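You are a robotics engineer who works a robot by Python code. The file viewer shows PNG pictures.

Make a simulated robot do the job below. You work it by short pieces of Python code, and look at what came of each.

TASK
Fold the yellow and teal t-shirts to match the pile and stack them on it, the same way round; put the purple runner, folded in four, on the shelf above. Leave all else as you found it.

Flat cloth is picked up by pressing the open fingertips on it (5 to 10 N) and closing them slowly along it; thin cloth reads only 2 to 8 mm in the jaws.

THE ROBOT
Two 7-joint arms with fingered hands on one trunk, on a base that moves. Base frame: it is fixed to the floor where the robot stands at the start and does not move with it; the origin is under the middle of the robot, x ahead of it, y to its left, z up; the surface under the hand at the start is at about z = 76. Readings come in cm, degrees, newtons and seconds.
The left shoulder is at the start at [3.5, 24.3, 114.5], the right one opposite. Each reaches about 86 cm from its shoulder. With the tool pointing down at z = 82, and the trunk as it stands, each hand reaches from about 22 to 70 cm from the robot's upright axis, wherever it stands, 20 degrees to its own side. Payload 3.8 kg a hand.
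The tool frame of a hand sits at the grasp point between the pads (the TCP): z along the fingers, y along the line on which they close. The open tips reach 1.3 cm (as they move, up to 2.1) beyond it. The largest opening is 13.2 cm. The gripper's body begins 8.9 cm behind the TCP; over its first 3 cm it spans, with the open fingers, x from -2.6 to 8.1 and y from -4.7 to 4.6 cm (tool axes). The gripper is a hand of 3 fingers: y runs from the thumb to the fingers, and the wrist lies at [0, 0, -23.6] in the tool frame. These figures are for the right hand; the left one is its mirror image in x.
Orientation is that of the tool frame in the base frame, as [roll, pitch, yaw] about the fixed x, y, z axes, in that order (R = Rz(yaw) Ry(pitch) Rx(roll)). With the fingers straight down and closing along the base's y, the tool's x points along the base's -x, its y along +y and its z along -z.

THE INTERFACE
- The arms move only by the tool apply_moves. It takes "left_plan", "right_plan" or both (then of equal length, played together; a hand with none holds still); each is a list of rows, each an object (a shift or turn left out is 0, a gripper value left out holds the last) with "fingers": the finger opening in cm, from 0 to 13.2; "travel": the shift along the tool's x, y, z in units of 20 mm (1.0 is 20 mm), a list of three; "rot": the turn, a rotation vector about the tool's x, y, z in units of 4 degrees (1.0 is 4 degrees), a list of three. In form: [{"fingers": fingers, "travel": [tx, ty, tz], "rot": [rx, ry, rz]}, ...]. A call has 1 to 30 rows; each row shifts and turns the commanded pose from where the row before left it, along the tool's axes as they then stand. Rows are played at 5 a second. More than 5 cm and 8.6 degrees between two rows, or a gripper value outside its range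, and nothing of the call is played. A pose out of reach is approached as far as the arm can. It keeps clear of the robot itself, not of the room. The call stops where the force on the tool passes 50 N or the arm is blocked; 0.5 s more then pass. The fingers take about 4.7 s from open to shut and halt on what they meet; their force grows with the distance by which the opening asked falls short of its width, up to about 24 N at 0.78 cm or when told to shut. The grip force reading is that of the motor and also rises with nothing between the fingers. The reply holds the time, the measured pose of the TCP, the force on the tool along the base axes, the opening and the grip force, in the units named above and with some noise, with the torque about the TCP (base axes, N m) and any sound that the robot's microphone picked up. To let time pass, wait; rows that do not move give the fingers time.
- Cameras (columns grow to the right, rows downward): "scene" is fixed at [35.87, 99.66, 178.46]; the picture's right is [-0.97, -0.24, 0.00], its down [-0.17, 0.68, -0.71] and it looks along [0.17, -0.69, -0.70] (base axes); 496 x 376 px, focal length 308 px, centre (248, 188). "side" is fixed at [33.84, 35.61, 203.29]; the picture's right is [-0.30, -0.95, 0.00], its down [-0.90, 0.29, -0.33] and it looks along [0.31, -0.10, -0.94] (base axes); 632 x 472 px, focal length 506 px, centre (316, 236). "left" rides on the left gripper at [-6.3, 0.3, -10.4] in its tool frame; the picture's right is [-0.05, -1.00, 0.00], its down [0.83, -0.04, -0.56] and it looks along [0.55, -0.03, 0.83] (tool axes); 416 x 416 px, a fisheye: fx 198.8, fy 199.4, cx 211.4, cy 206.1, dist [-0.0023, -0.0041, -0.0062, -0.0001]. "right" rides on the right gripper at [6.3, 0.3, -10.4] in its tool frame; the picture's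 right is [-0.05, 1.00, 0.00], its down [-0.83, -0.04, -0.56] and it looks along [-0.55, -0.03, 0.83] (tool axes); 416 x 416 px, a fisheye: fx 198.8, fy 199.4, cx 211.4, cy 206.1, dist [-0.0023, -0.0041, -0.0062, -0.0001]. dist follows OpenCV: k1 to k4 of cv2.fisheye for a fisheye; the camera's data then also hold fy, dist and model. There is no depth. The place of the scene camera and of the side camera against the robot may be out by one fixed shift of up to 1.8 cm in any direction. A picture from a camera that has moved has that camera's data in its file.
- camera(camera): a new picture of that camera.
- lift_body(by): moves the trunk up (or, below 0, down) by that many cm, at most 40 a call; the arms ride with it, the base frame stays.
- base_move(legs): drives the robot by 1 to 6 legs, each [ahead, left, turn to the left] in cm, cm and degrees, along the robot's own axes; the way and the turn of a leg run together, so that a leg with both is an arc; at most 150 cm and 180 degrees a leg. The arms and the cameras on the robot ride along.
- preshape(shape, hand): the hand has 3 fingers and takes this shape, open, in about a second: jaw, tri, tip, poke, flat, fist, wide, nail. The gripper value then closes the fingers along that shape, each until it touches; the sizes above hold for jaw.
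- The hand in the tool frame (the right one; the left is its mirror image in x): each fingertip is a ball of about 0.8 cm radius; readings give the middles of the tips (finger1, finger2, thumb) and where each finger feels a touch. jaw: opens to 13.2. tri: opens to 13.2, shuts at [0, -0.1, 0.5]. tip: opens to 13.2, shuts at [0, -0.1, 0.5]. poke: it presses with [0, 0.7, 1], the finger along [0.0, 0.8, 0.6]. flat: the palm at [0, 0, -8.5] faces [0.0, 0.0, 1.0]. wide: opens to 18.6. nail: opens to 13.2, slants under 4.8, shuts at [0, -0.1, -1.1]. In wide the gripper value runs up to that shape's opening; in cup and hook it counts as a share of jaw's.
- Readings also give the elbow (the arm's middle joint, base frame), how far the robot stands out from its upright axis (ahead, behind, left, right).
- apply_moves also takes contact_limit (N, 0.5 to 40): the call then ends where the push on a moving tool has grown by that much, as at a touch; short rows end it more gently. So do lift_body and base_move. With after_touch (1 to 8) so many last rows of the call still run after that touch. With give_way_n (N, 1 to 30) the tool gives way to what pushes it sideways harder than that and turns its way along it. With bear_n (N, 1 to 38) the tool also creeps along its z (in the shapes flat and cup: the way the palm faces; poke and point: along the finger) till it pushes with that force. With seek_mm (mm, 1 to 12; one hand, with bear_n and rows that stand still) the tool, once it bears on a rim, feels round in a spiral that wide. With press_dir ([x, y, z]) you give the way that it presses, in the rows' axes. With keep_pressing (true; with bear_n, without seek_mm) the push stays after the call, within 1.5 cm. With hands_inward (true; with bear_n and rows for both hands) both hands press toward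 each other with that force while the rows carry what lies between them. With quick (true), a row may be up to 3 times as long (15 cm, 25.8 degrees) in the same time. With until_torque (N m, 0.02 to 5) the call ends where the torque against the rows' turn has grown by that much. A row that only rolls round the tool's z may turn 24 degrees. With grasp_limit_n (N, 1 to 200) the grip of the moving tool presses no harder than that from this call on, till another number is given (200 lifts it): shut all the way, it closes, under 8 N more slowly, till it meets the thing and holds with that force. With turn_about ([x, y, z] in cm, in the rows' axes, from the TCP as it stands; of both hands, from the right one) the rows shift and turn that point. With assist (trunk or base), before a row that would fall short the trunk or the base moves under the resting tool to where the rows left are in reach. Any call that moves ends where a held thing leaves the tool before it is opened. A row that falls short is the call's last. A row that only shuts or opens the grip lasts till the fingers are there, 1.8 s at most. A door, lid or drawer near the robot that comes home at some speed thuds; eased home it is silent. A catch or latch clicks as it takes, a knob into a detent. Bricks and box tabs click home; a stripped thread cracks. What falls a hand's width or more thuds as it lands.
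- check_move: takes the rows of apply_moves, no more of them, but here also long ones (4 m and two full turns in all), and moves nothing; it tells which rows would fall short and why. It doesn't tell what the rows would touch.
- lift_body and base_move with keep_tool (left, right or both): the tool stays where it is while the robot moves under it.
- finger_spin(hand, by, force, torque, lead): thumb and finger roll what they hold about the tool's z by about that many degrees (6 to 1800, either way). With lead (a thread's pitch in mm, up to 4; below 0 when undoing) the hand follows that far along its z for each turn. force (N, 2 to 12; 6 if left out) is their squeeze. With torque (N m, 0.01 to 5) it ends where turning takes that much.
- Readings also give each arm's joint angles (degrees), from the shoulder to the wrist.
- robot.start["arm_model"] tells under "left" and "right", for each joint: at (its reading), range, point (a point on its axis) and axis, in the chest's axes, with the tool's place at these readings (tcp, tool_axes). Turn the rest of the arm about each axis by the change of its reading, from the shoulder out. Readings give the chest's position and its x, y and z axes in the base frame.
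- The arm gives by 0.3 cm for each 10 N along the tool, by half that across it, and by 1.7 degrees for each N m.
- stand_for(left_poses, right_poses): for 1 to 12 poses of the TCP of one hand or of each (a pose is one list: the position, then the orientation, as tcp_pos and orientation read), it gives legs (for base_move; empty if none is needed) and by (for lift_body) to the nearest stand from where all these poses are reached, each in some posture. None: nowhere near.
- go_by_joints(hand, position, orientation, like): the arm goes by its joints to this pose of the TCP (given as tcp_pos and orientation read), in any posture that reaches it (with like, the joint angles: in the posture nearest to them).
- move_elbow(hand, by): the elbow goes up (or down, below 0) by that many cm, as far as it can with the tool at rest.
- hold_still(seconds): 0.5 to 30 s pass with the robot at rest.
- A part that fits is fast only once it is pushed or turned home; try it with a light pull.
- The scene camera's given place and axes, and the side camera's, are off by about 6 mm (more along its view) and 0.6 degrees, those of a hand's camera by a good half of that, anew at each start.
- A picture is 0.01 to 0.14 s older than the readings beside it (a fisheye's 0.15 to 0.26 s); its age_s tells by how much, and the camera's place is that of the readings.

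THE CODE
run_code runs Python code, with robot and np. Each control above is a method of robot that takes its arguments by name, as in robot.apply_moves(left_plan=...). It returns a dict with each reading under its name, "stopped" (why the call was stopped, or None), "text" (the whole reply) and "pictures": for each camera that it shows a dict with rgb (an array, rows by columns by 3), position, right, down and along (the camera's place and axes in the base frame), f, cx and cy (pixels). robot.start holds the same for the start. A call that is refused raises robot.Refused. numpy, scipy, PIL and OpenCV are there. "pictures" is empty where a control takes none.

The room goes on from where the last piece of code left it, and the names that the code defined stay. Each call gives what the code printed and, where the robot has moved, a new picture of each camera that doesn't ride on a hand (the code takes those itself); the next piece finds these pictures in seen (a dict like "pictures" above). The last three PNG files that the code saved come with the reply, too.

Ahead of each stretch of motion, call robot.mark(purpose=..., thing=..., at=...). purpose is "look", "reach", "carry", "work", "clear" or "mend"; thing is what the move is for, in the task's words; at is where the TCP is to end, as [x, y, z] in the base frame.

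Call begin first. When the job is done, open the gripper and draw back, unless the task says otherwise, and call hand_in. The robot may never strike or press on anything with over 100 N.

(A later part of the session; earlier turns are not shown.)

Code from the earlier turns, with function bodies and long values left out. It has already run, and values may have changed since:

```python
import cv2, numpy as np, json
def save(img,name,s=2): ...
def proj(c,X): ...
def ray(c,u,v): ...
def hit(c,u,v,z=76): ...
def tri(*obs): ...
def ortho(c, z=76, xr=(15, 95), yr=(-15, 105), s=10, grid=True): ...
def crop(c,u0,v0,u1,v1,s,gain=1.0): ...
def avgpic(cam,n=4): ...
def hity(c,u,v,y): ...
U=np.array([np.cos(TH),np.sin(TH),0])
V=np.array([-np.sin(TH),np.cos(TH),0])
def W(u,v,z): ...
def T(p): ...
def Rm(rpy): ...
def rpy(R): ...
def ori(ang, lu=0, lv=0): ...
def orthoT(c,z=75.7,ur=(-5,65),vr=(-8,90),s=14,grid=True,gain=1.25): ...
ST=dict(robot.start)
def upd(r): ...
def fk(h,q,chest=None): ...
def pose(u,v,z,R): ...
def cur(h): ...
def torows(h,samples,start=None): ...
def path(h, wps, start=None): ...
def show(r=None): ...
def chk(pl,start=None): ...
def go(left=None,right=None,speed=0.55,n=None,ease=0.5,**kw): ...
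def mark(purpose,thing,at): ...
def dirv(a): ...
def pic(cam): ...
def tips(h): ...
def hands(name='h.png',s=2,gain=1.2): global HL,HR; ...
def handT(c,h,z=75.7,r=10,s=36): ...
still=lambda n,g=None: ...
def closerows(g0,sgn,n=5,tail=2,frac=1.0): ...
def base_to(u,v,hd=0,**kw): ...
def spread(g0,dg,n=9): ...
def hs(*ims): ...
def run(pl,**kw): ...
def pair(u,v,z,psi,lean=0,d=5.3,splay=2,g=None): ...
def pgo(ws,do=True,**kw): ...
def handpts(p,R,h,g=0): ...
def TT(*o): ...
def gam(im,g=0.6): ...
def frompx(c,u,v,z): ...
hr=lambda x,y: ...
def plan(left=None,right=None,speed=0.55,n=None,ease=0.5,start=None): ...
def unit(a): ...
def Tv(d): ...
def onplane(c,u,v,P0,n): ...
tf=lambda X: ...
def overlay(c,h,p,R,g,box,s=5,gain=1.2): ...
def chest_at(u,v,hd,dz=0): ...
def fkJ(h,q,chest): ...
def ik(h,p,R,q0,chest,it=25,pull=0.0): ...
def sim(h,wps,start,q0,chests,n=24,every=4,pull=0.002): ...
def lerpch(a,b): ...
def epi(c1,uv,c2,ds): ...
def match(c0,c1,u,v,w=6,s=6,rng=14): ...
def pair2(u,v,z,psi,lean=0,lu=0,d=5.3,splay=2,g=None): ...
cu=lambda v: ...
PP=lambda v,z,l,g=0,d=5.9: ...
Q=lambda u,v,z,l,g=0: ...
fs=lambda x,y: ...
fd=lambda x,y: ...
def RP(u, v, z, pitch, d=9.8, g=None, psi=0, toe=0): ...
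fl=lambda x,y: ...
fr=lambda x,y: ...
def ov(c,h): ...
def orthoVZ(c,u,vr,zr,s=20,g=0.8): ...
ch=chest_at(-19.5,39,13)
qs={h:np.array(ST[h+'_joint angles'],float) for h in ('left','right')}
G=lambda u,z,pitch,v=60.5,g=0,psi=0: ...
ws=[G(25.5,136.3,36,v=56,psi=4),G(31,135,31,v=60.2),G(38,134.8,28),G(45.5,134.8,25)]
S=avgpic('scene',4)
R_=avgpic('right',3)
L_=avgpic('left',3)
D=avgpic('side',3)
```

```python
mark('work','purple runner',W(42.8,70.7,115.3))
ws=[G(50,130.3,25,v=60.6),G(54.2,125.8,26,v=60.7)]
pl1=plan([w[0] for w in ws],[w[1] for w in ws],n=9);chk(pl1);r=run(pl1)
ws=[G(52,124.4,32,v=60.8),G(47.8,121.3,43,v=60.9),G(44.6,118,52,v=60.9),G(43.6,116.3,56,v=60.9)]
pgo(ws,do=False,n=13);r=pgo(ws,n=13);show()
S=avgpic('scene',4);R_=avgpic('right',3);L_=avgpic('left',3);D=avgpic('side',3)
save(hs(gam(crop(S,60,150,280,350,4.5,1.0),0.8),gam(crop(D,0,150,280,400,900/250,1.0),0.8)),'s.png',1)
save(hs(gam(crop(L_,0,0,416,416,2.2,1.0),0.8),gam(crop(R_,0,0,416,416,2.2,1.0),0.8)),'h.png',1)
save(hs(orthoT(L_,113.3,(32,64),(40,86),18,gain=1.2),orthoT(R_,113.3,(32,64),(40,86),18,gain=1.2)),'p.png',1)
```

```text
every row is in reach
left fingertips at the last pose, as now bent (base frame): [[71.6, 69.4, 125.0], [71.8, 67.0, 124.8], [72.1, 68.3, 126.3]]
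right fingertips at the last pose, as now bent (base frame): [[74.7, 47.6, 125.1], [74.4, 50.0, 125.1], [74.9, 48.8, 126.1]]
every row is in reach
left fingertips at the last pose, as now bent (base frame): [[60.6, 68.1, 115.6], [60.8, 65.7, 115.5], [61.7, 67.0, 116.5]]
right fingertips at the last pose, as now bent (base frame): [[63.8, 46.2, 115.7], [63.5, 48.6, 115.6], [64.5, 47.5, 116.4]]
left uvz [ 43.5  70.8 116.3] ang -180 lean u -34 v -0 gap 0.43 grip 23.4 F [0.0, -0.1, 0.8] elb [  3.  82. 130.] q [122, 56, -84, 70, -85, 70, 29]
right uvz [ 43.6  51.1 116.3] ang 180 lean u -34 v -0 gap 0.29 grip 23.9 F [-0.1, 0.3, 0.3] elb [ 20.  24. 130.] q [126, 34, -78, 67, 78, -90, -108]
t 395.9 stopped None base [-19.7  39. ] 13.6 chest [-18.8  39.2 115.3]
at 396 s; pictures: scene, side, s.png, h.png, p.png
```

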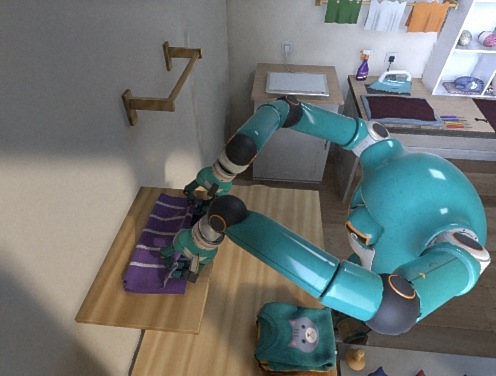

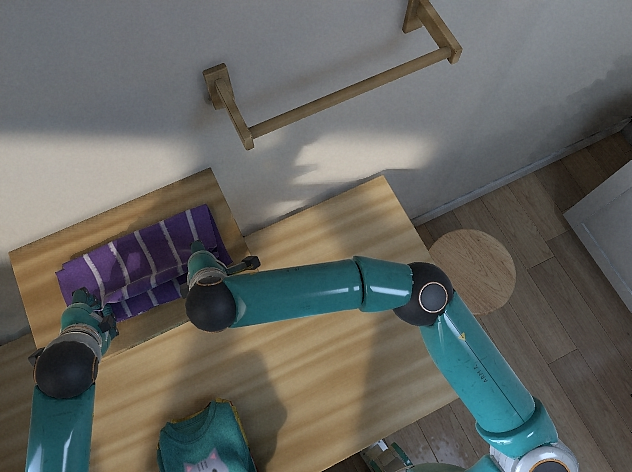

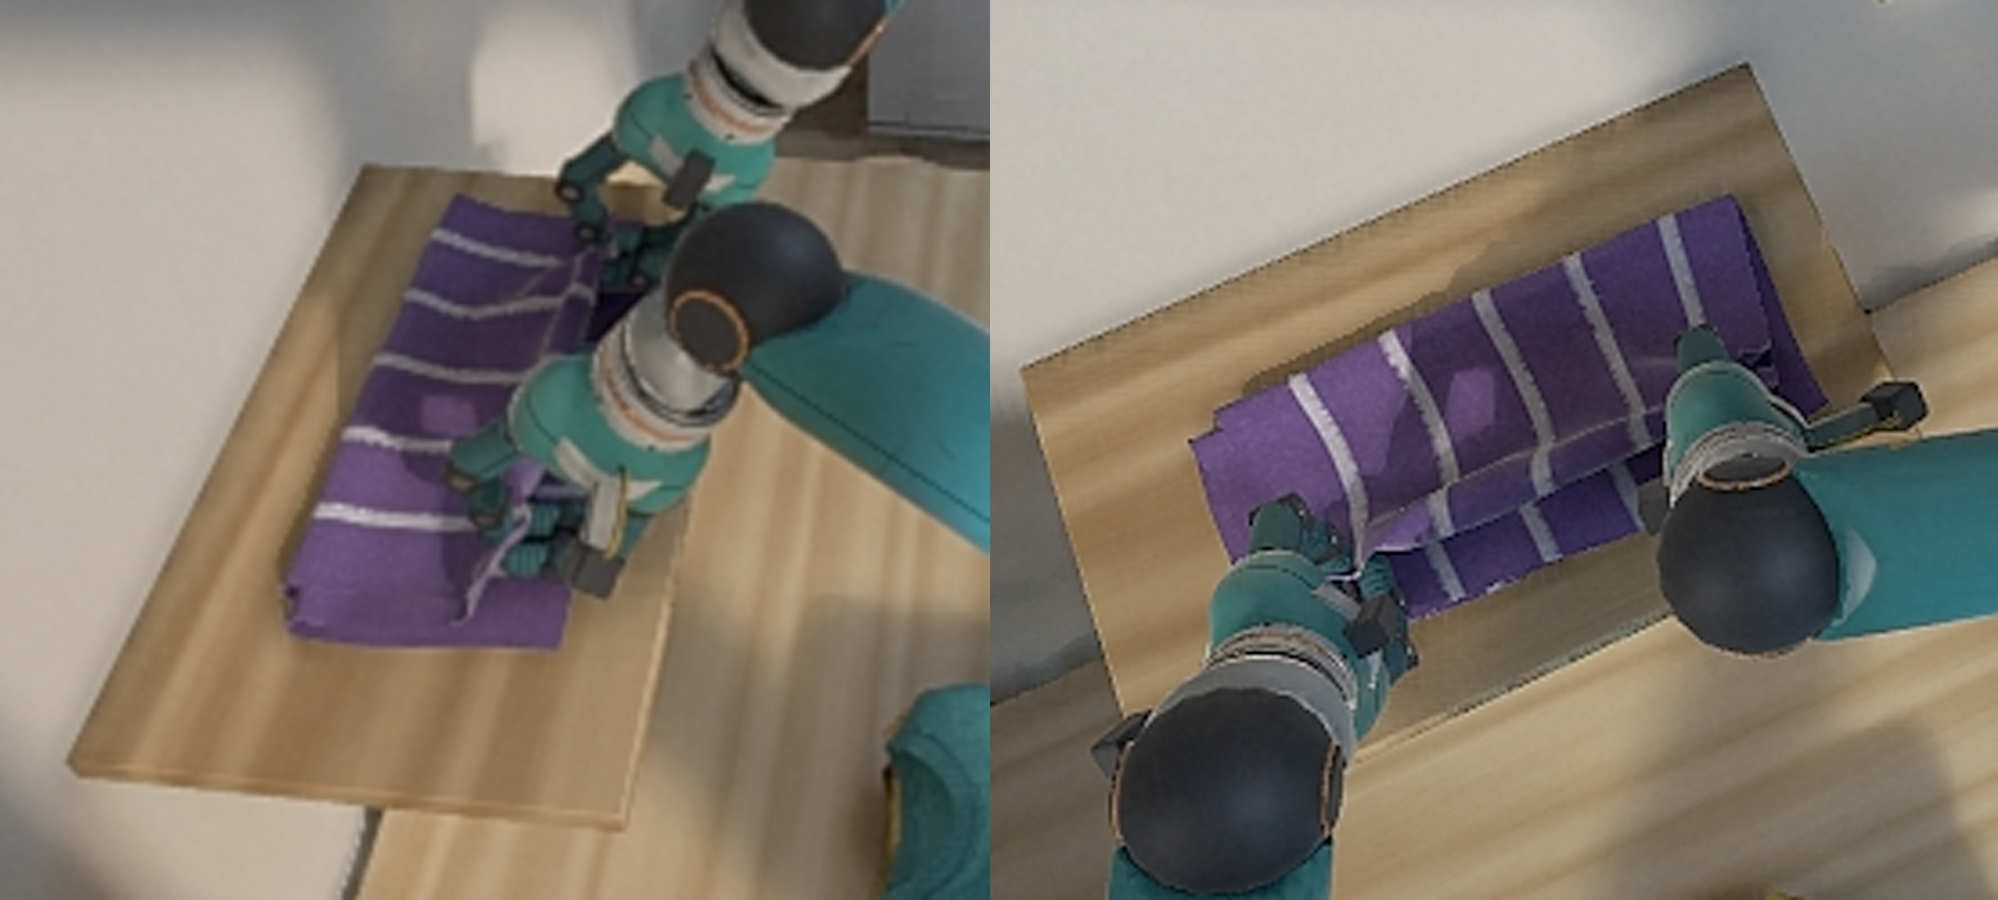

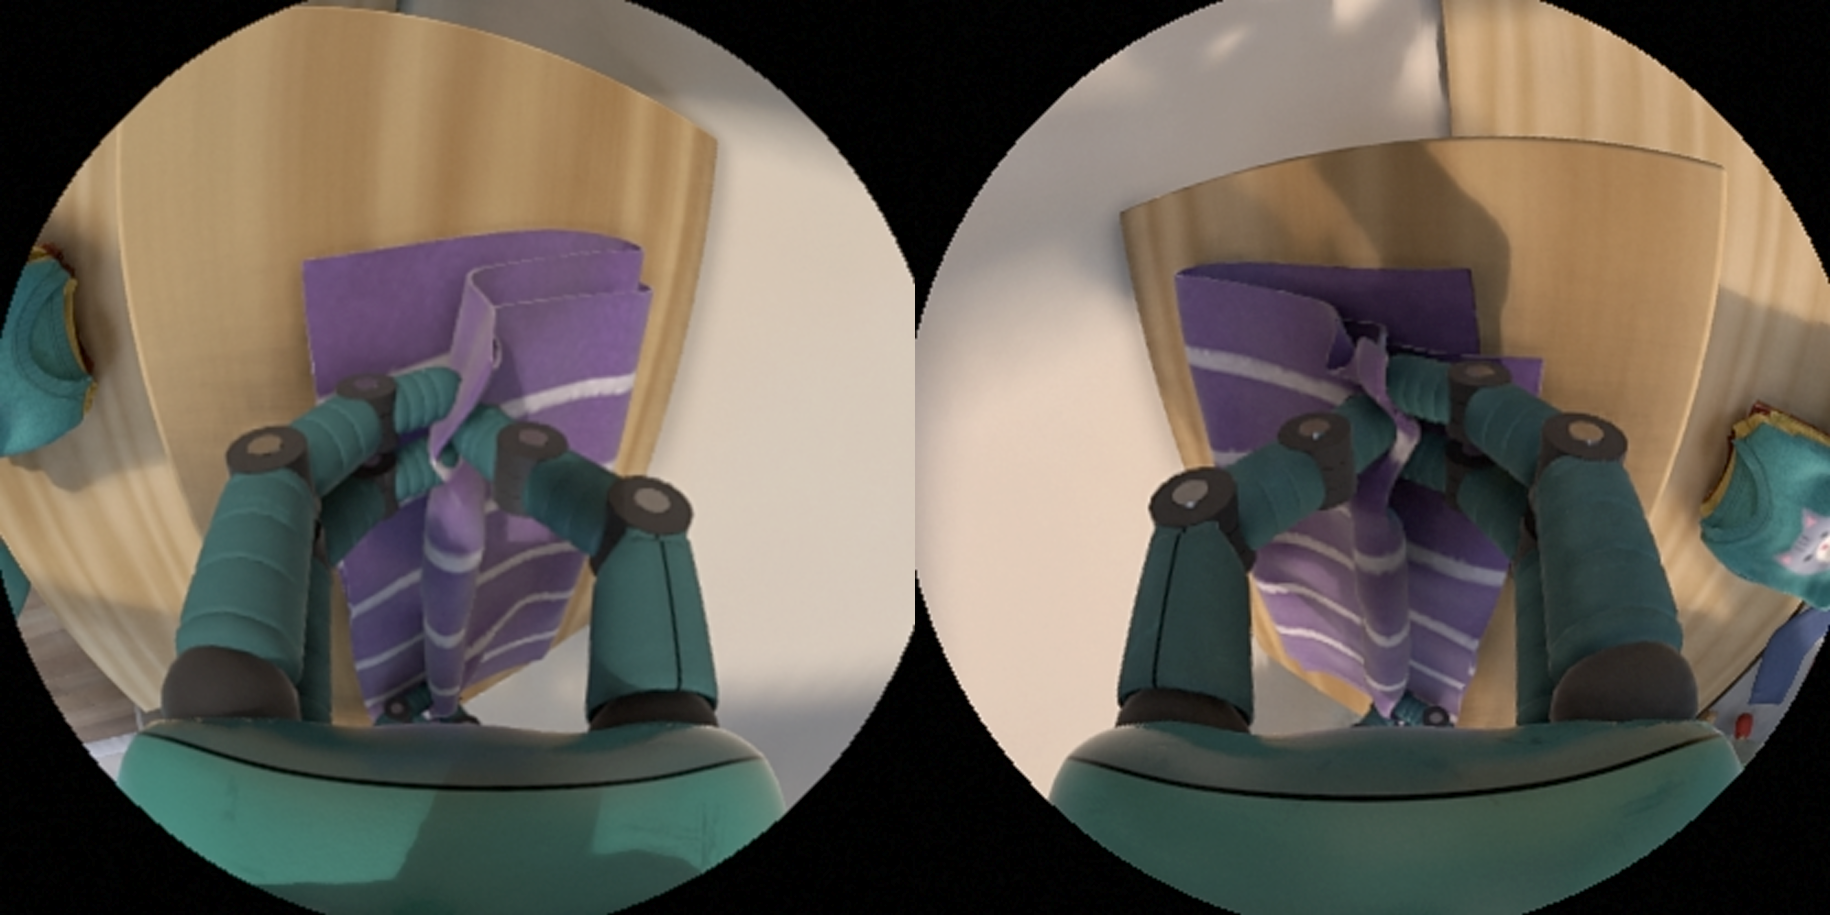

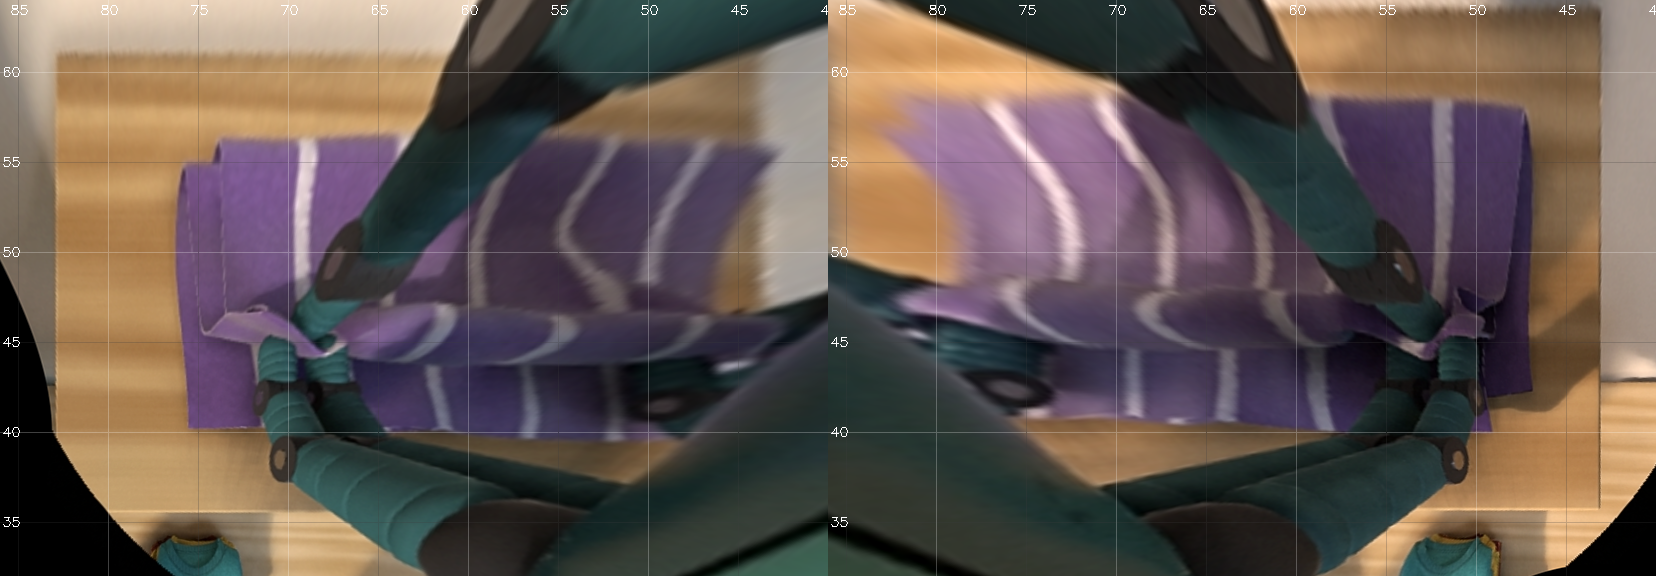

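```python
r=pgo([G(41.8,115.3,57,v=61.0)],n=3,contact_limit=6);show()
mark('clear','purple runner',W(33,70.8,122))
rows=[{'fingers':0.4+2.0*(i+1)/4,'travel':[0,-0.7/4/2,0]} for i in range(4)]
r=upd(robot.apply_moves(left_plan=rows,right_plan=rows))
r=pgo([G(40,116.2,57,v=61,g=2.5),G(37.5,117.6,57,v=61,g=2.8),G(34.5,121.5,55,v=61,g=3.6),G(32,125,52,v=61,g=4.5)],n=10);show()
S=avgpic('scene',4);R_=avgpic('right',3);L_=avgpic('left',3);D=avgpic('side',3)
save(hs(gam(crop(S,60,150,280,350,4.5,1.0),0.8),gam(crop(D,0,150,280,400,900/250,1.0),0.8)),'s.png',1)
save(hs(gam(crop(L_,0,0,416,416,2.2,1.0),0.8),gam(crop(R_,0,0,416,416,2.2,1.0),0.8)),'h.png',1)
save(hs(orthoT(S,113.5,(32,64),(40,86),18,gain=1.2),orthoT(D,113.5,(32,64),(40,86),18,gain=1.2)),'p.png',1)
```

```text
STOP stopped in row 3 (right hand): the force on the tool changed by as much as was asked; the commanded pose now lies on the row's line, as far along as the tool got
left uvz [ 42.4  70.8 115.7] ang -180 lean u -33 v -0 gap 0.43 grip 23.1 F [-0.2, -0.2, 0.8] elb [  3.  83. 130.] q [122, 58, -84, 74, -86, 70, 31]
right uvz [ 42.5  51.1 116. ] ang 180 lean u -34 v -0 gap 0.22 grip 23.9 F [-1.3, 0.2, 3.1] elb [ 20.  23. 130.] q [126, 35, -79, 69, 79, -90, -106]
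t 397.3 stopped stopped in row 3 (right hand): the force on the tool changed by as much as was asked; the commanded pose now lies on the row's line, as far along as the tool got base [-19.7  39. ] 13.6 chest [-18.9  39.2 115.4]
left uvz [ 32.   70.9 124.9] ang -180 lean u -37 v -0 gap 4.5 grip 0.0 F [0.2, 0.1, 0.9] elb [ -5.  87. 133.] q [130, 73, -79, 94, -84, 78, 39]
right uvz [ 32.1  51.2 124.6] ang -180 lean u -38 v 1 gap 4.43 grip 0.1 F [-0.3, 0.6, -0.3] elb [ 17.  22. 136.] q [136, 38, -74, 84, 84, -101, -94]
t 401.0 stopped None base [-19.7  39. ] 13.6 chest [-18.8  39.2 115.4]
at 401 s; pictures: scene, side, s.png, h.png, p.png
```

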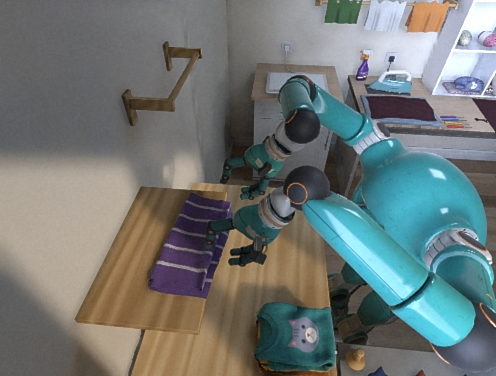

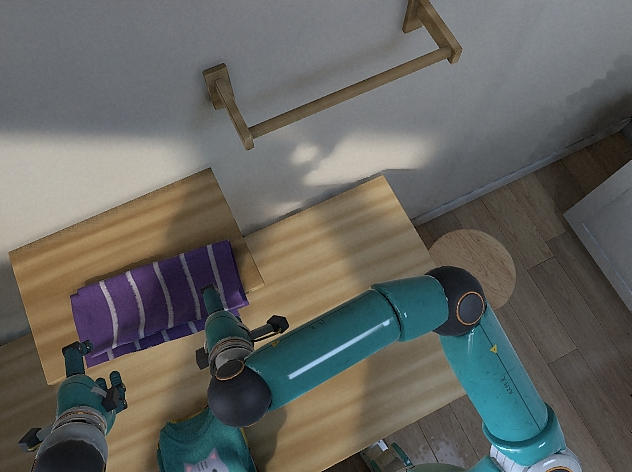

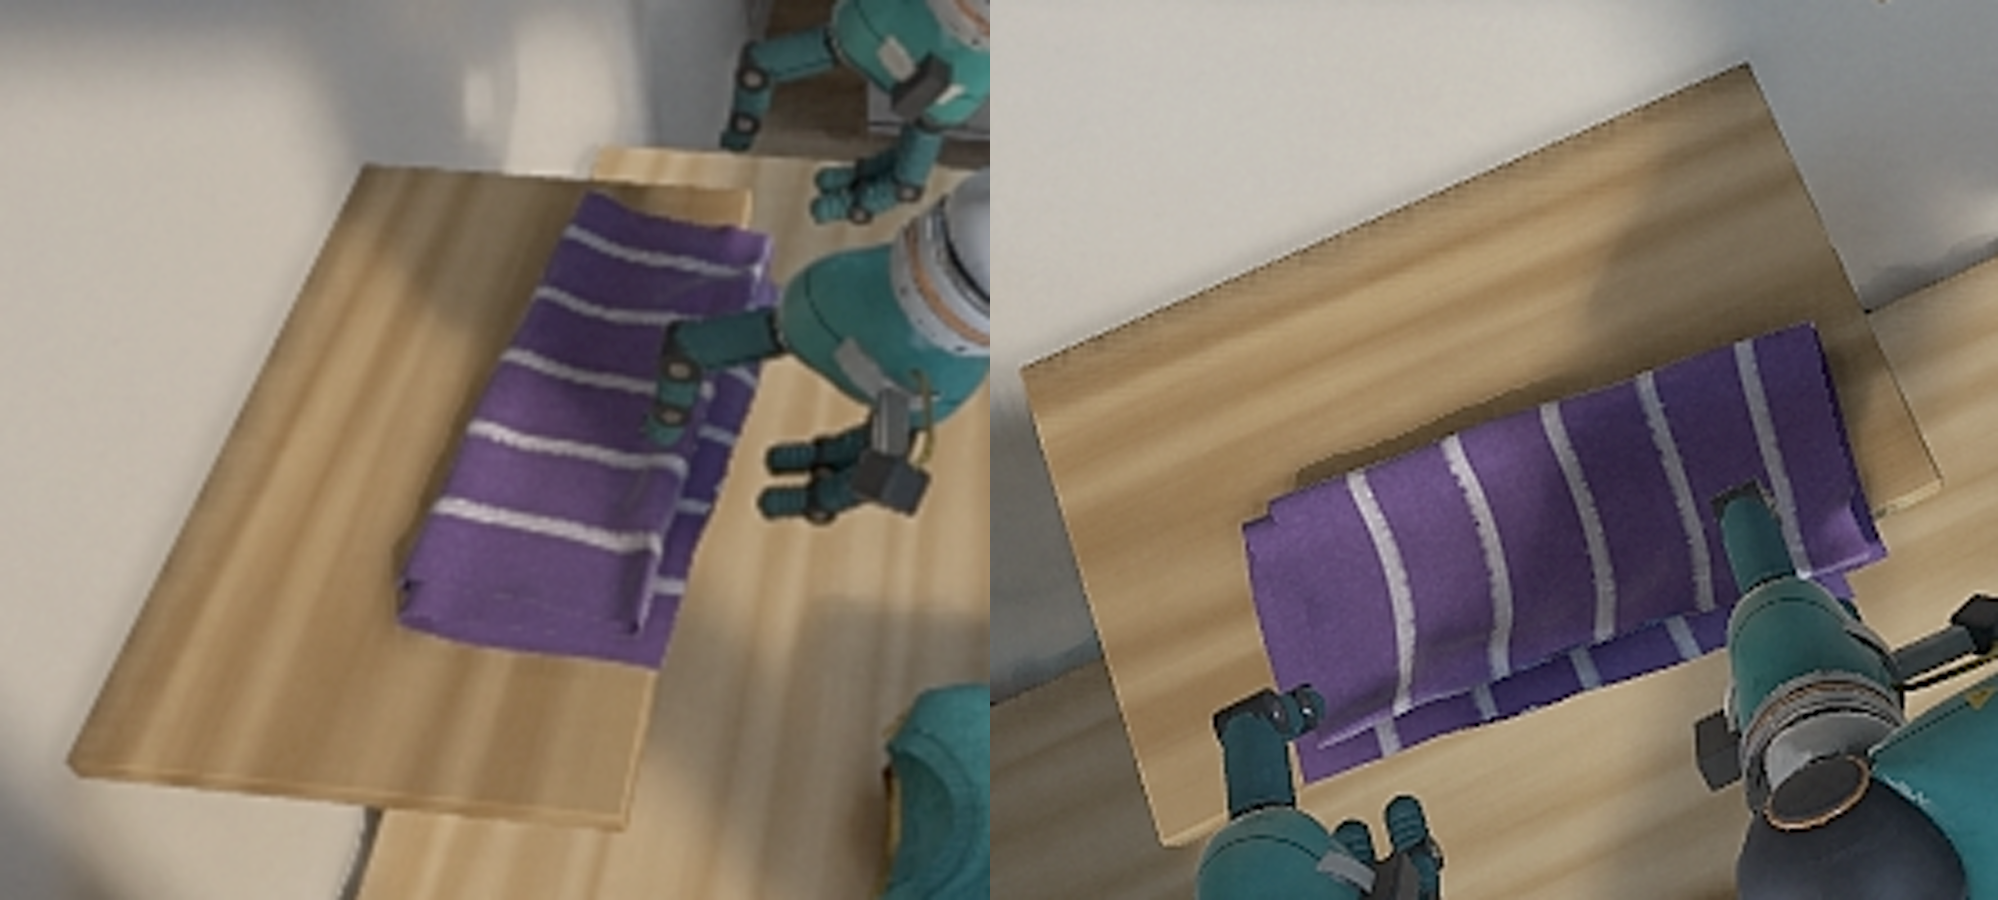

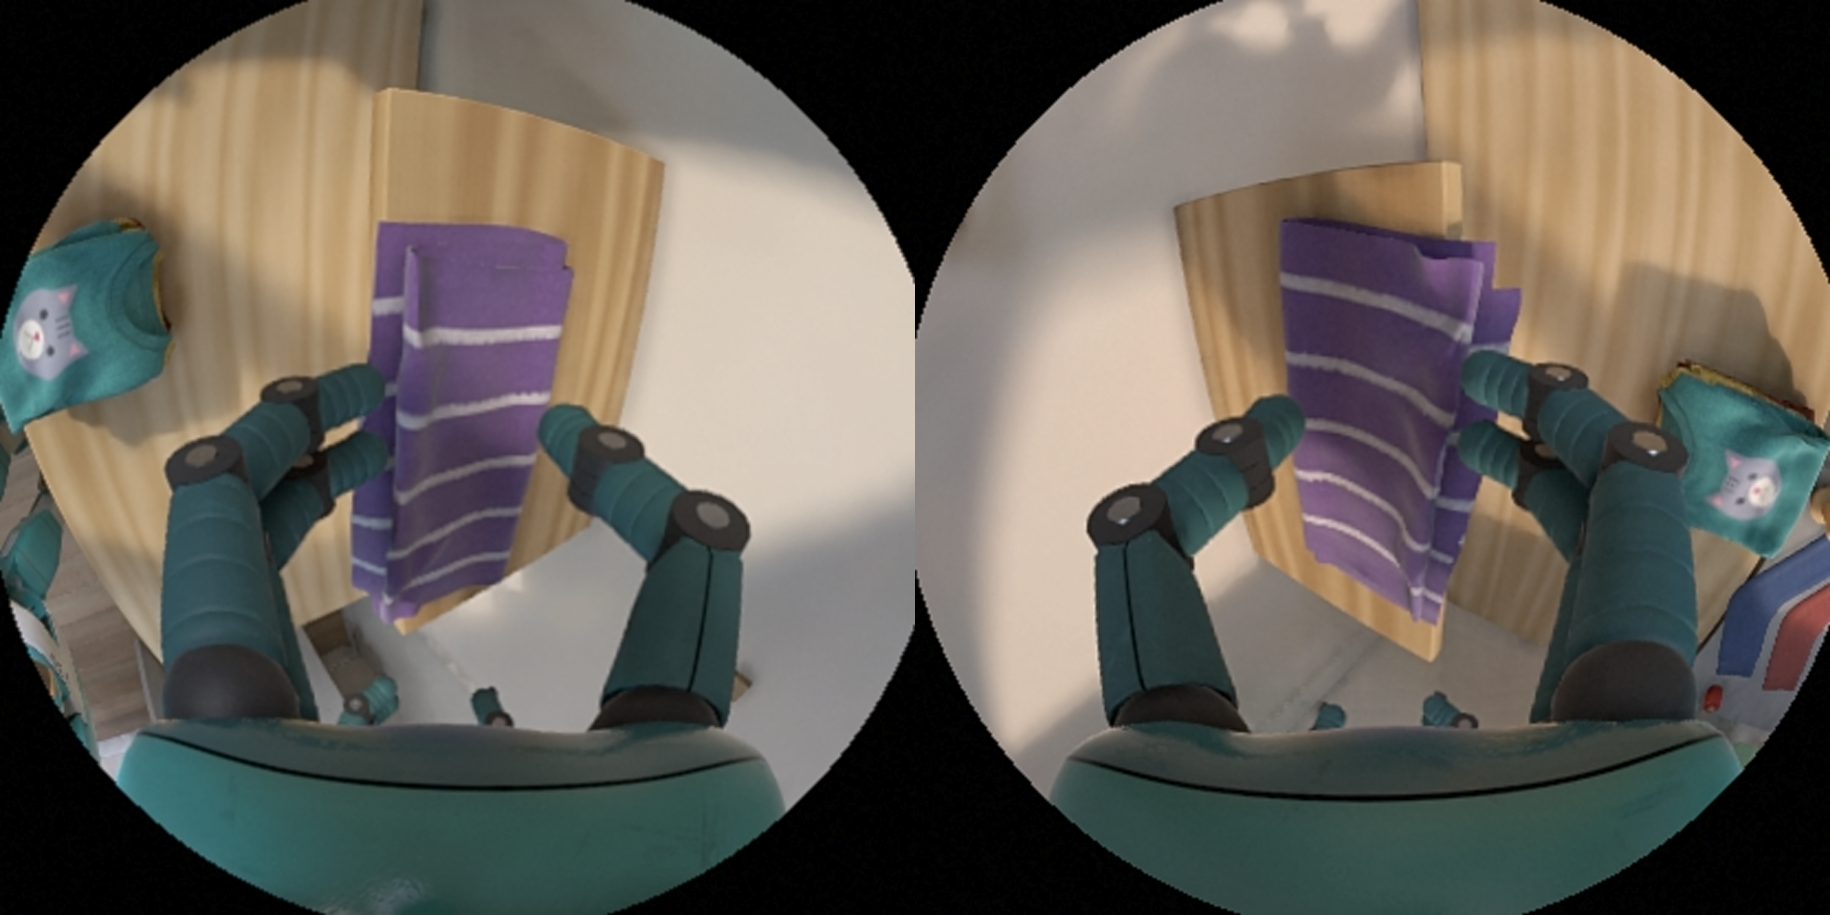

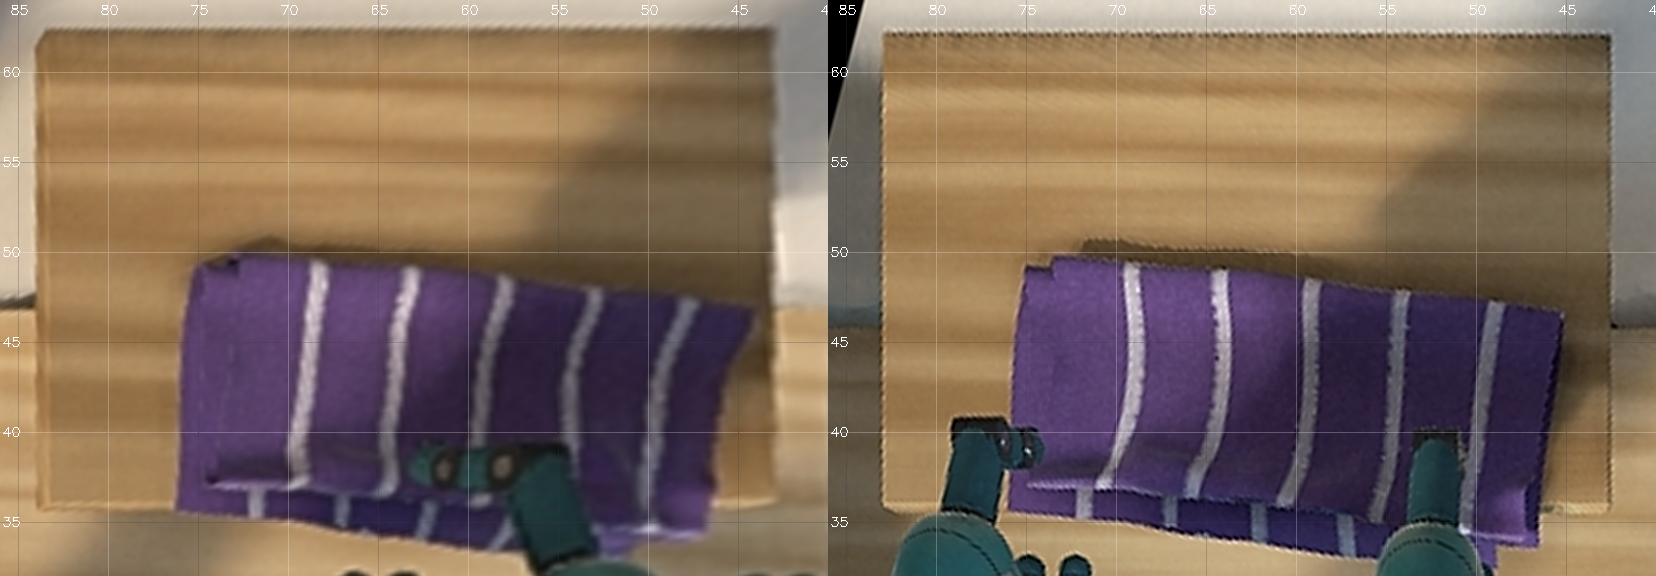

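```python
p,R=cur('right')
for nm,uv in dict(distal=(1560,376),middle=(1647,443),tdistal=(1228,436),tmiddle=(1126,514)).items():
    x=onplane(R_,*fr(*uv),p+R[:,0]*(2.15 if nm[0]!='t' else 1.0),R[:,0]);print(nm,(R.T@(x-p)).round(2))
print(ST['right_fingertips'])
print('top stripe pts',TT((L_,*fl(560,331)),(S,60+437/4.5,150+507/4.5)),TT((L_,*fl(415,337)),(S,60+655/4.5,150+545/4.5)))
save(hs(orthoT(L_,113.5,(28,60),(40,86),18,gain=1.2),orthoT(R_,113.5,(28,60),(40,86),18,gain=1.2)),'p.png',1)
ch=chest_at(-19.7,39,13.6)
for pitch in (45,52,58):
  for u in (51,53):
    P=RP(u,60.5,116.5,pitch,d=8.5,toe=8)
    print(pitch,u,[(lambda o:(o[0].round().tolist(),round(o[1],1)))(ik(h,P[i][0],P[i][1],np.array(ST[h+'_joint angles'],float),ch)) for i,h in enumerate(('left','right'))])
```

```text
distal [ 2.15  4.51 -1.14]
middle [ 2.15  5.26 -4.2 ]
tdistal [ 1.   -3.74 -1.35]
tmiddle [ 1.   -5.29 -4.32]
[[1.22, 3.07, 0.59], [-1.2, 3.11, 0.55], [0.02, -3.08, 0.41]]
top stripe pts (array([ 49.1,  68.6, 113.8]), [0.14, 0.14]) (array([ 37. ,  69.9, 114.2]), [0.06, 0.06])
45 51 [([117.0, 49.0, -78.0, 56.0, -85.0, 57.0, 18.0], np.float64(0.0)), ([122.0, 36.0, -79.0, 64.0, 69.0, -74.0, -112.0], np.float64(0.0))]
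45 53 [([117.0, 44.0, -77.0, 46.0, -83.0, 57.0, 13.0], np.float64(0.0)), ([122.0, 34.0, -79.0, 57.0, 70.0, -72.0, -116.0], np.float64(0.0))]
52 51 [([119.0, 42.0, -78.0, 42.0, -79.0, 66.0, 10.0], np.float64(0.0)), ([123.0, 33.0, -77.0, 54.0, 76.0, -77.0, -120.0], np.float64(0.0))]
52 53 [([120.0, 33.0, -76.0, 23.0, -78.0, 68.0, 0.0], np.float64(0.0)), ([123.0, 29.0, -76.0, 45.0, 77.0, -75.0, -125.0], np.float64(0.0))]
58 51 [([123.0, 28.0, -77.0, 11.0, -75.0, 76.0, -5.0], np.float64(0.0)), ([124.0, 28.0, -75.0, 42.0, 81.0, -80.0, -128.0], np.float64(0.0))]
58 53 [([122.0, 27.0, -79.0, 10.0, -73.0, 74.0, -6.0], np.float64(1.4)), ([124.0, 23.0, -75.0, 27.0, 82.0, -78.0, -136.0], np.float64(0.0))]
at 401 s; pictures: p.png
```

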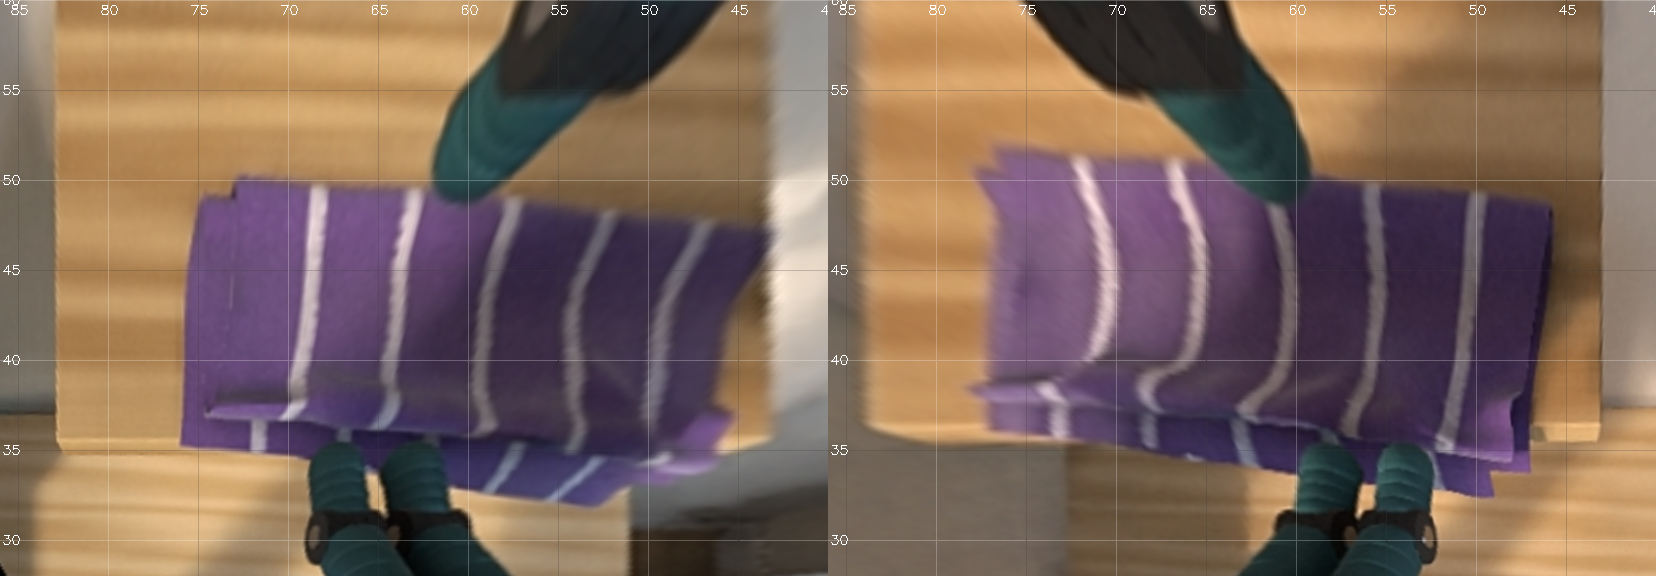

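```python
Rl,Rr=[x[1] for x in RP(0,0,0,50,toe=4)]
mark('mend','purple runner',W(50,70,117))
wl=[(W(41,69.3,123),Rl,4.5),(W(45.4,68.6,119.6),Rl,4.5),(W(45.5,68.5,118.0),Rl,4.5)]
wr=[(W(40,52,123),Rr,4.5),(W(43.9,52.5,119.9),Rr,4.5),(W(44.0,52.5,118.3),Rr,4.5)]
pl=plan(wl,wr,n=10);chk(pl);r=run(pl)
pd=[0,float(np.cos(np.radians(50))),float(np.sin(np.radians(50)))]
r=upd(robot.apply_moves(left_plan=still(5),right_plan=still(5),bear_n=3.5,press_dir=pd));show()
print([T(p).round(1).tolist() for h in ('left','right') for p in tips(h)])
S=avgpic('scene',3);R_=avgpic('right',3);L_=avgpic('left',3);D=avgpic('side',3)
save(hs(gam(crop(L_,0,0,416,416,2.2,1.0),0.8),gam(crop(R_,0,0,416,416,2.2,1.0),0.8)),'h.png',1)
```

```text
every row is in reach
left fingertips at the last pose, as now bent (base frame): [[61.4, 65.8, 115.6], [61.6, 63.5, 115.7], [66.1, 65.3, 119.8]]
right fingertips at the last pose, as now bent (base frame): [[62.5, 47.6, 115.7], [61.9, 50.0, 115.9], [66.8, 49.4, 119.9]]
left uvz [ 45.5  68.5 117.7] ang -180 lean u -40 v 5 gap 4.5 grip 0.0 F [0.0, 0.1, 1.2] elb [  3.  82. 129.] q [121, 56, -82, 70, -87, 63, 30]
right uvz [ 43.9  52.6 117.7] ang -180 lean u -40 v -6 gap 4.36 grip 0.0 F [-1.0, 0.2, 2.8] elb [ 20.  23. 130.] q [126, 36, -78, 72, 74, -85, -105]
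t 404.8 stopped None base [-19.7  39. ] 13.6 chest [-18.9  39.2 115.4]
[[43.5, 69.6, 115.3], [43.4, 67.1, 115.3], [48.2, 68.5, 119.4], [42.0, 51.5, 115.4], [41.8, 53.8, 115.5], [46.5, 52.6, 119.4]]
at 405 s; pictures: scene, side, h.png
```

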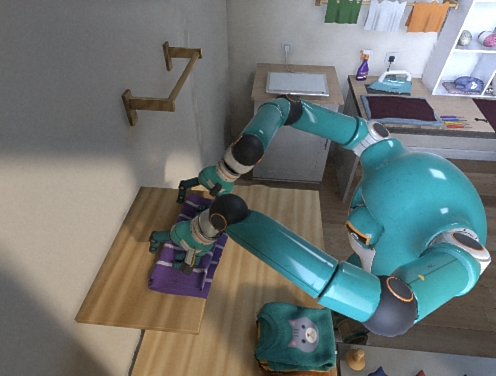

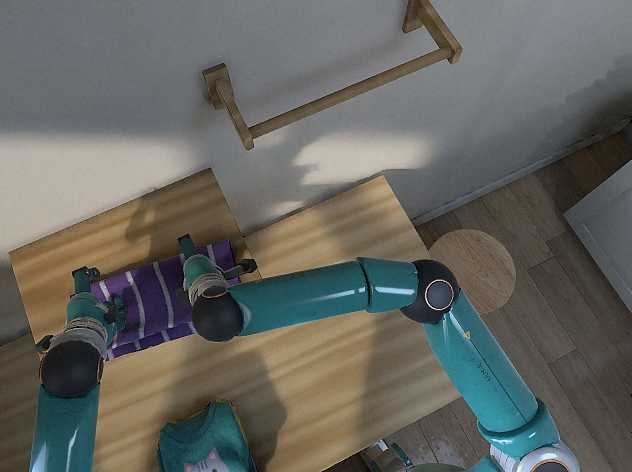

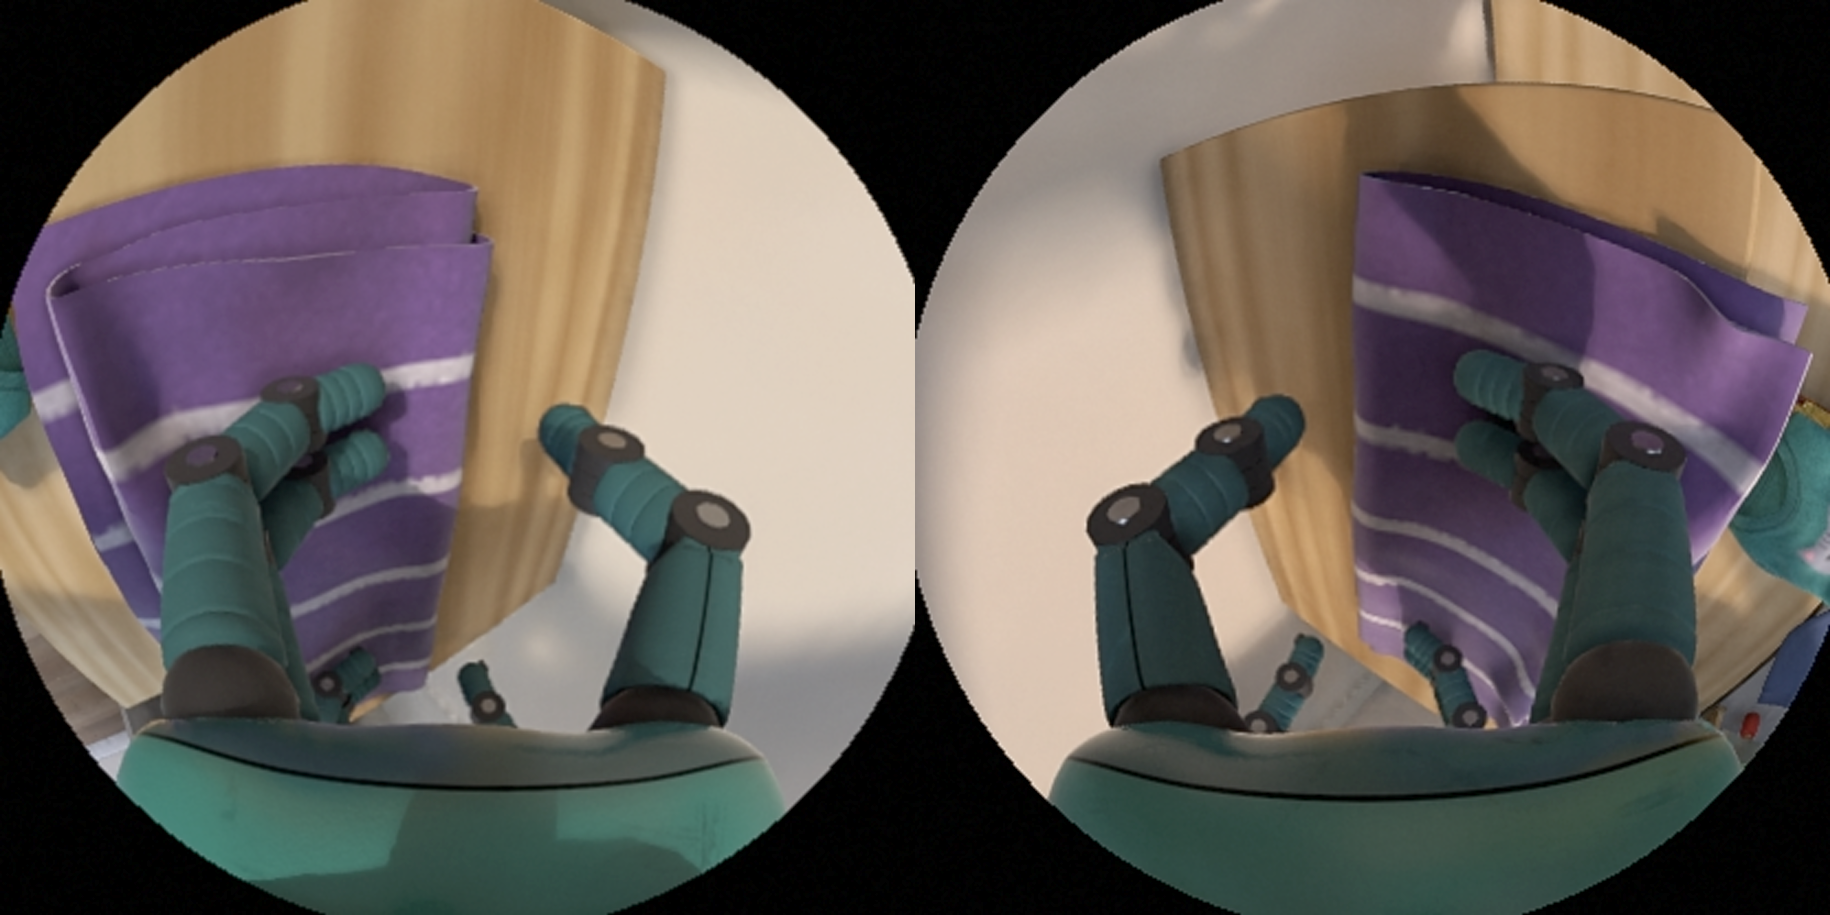

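```python
r=upd(robot.apply_moves(left_plan=still(4),right_plan=still(4),bear_n=3.5,press_dir=pd));show()
pl_,_=cur('left');pr_,_=cur('right')
r=go([(pl_+1.8*U+0.5*V,Rl,4.5)],[(pr_+3.2*U+0.5*V,Rr,4.5)],n=6,ease=0,bear_n=3.5,press_dir=pd);show()
S=avgpic('scene',3);R_=avgpic('right',3);L_=avgpic('left',3);D=avgpic('side',3)
save(hs(gam(crop(L_,0,0,416,416,2.2,1.0),0.8),gam(crop(R_,0,0,416,416,2.2,1.0),0.8)),'h.png',1)
save(hs(orthoT(S,113.5,(32,64),(40,86),18,gain=1.2),orthoT(D,113.5,(32,64),(40,86),18,gain=1.2)),'p.png',1)
```

```text
left uvz [ 45.5  68.4 117.4] ang -180 lean u -40 v 5 gap 4.5 grip 0.1 F [-0.1, 0.2, 1.2] elb [  3.  82. 129.] q [120, 56, -82, 71, -87, 63, 30]
right uvz [ 43.9  52.6 117.8] ang 180 lean u -40 v -6 gap 4.36 grip 0.0 F [-0.4, 0.4, 3.9] elb [ 20.  23. 130.] q [126, 36, -78, 72, 74, -85, -105]
t 406.0 stopped None base [-19.7  39. ] 13.6 chest [-18.9  39.2 115.4]
left uvz [ 47.2  68.9 117.3] ang -180 lean u -40 v 5 gap 4.46 grip 0.1 F [-0.8, -0.6, 3.8] elb [  5.  81. 129.] q [120, 53, -81, 64, -86, 63, 26]
right uvz [ 47.   53.1 117.8] ang 180 lean u -40 v -5 gap 4.46 grip 0.0 F [-1.8, -0.1, 4.4] elb [ 20.  25. 130.] q [125, 32, -78, 60, 74, -83, -111]
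t 407.7 stopped None base [-19.7  39. ] 13.6 chest [-18.9  39.2 115.4]
at 408 s; pictures: scene, side, h.png, p.png
```

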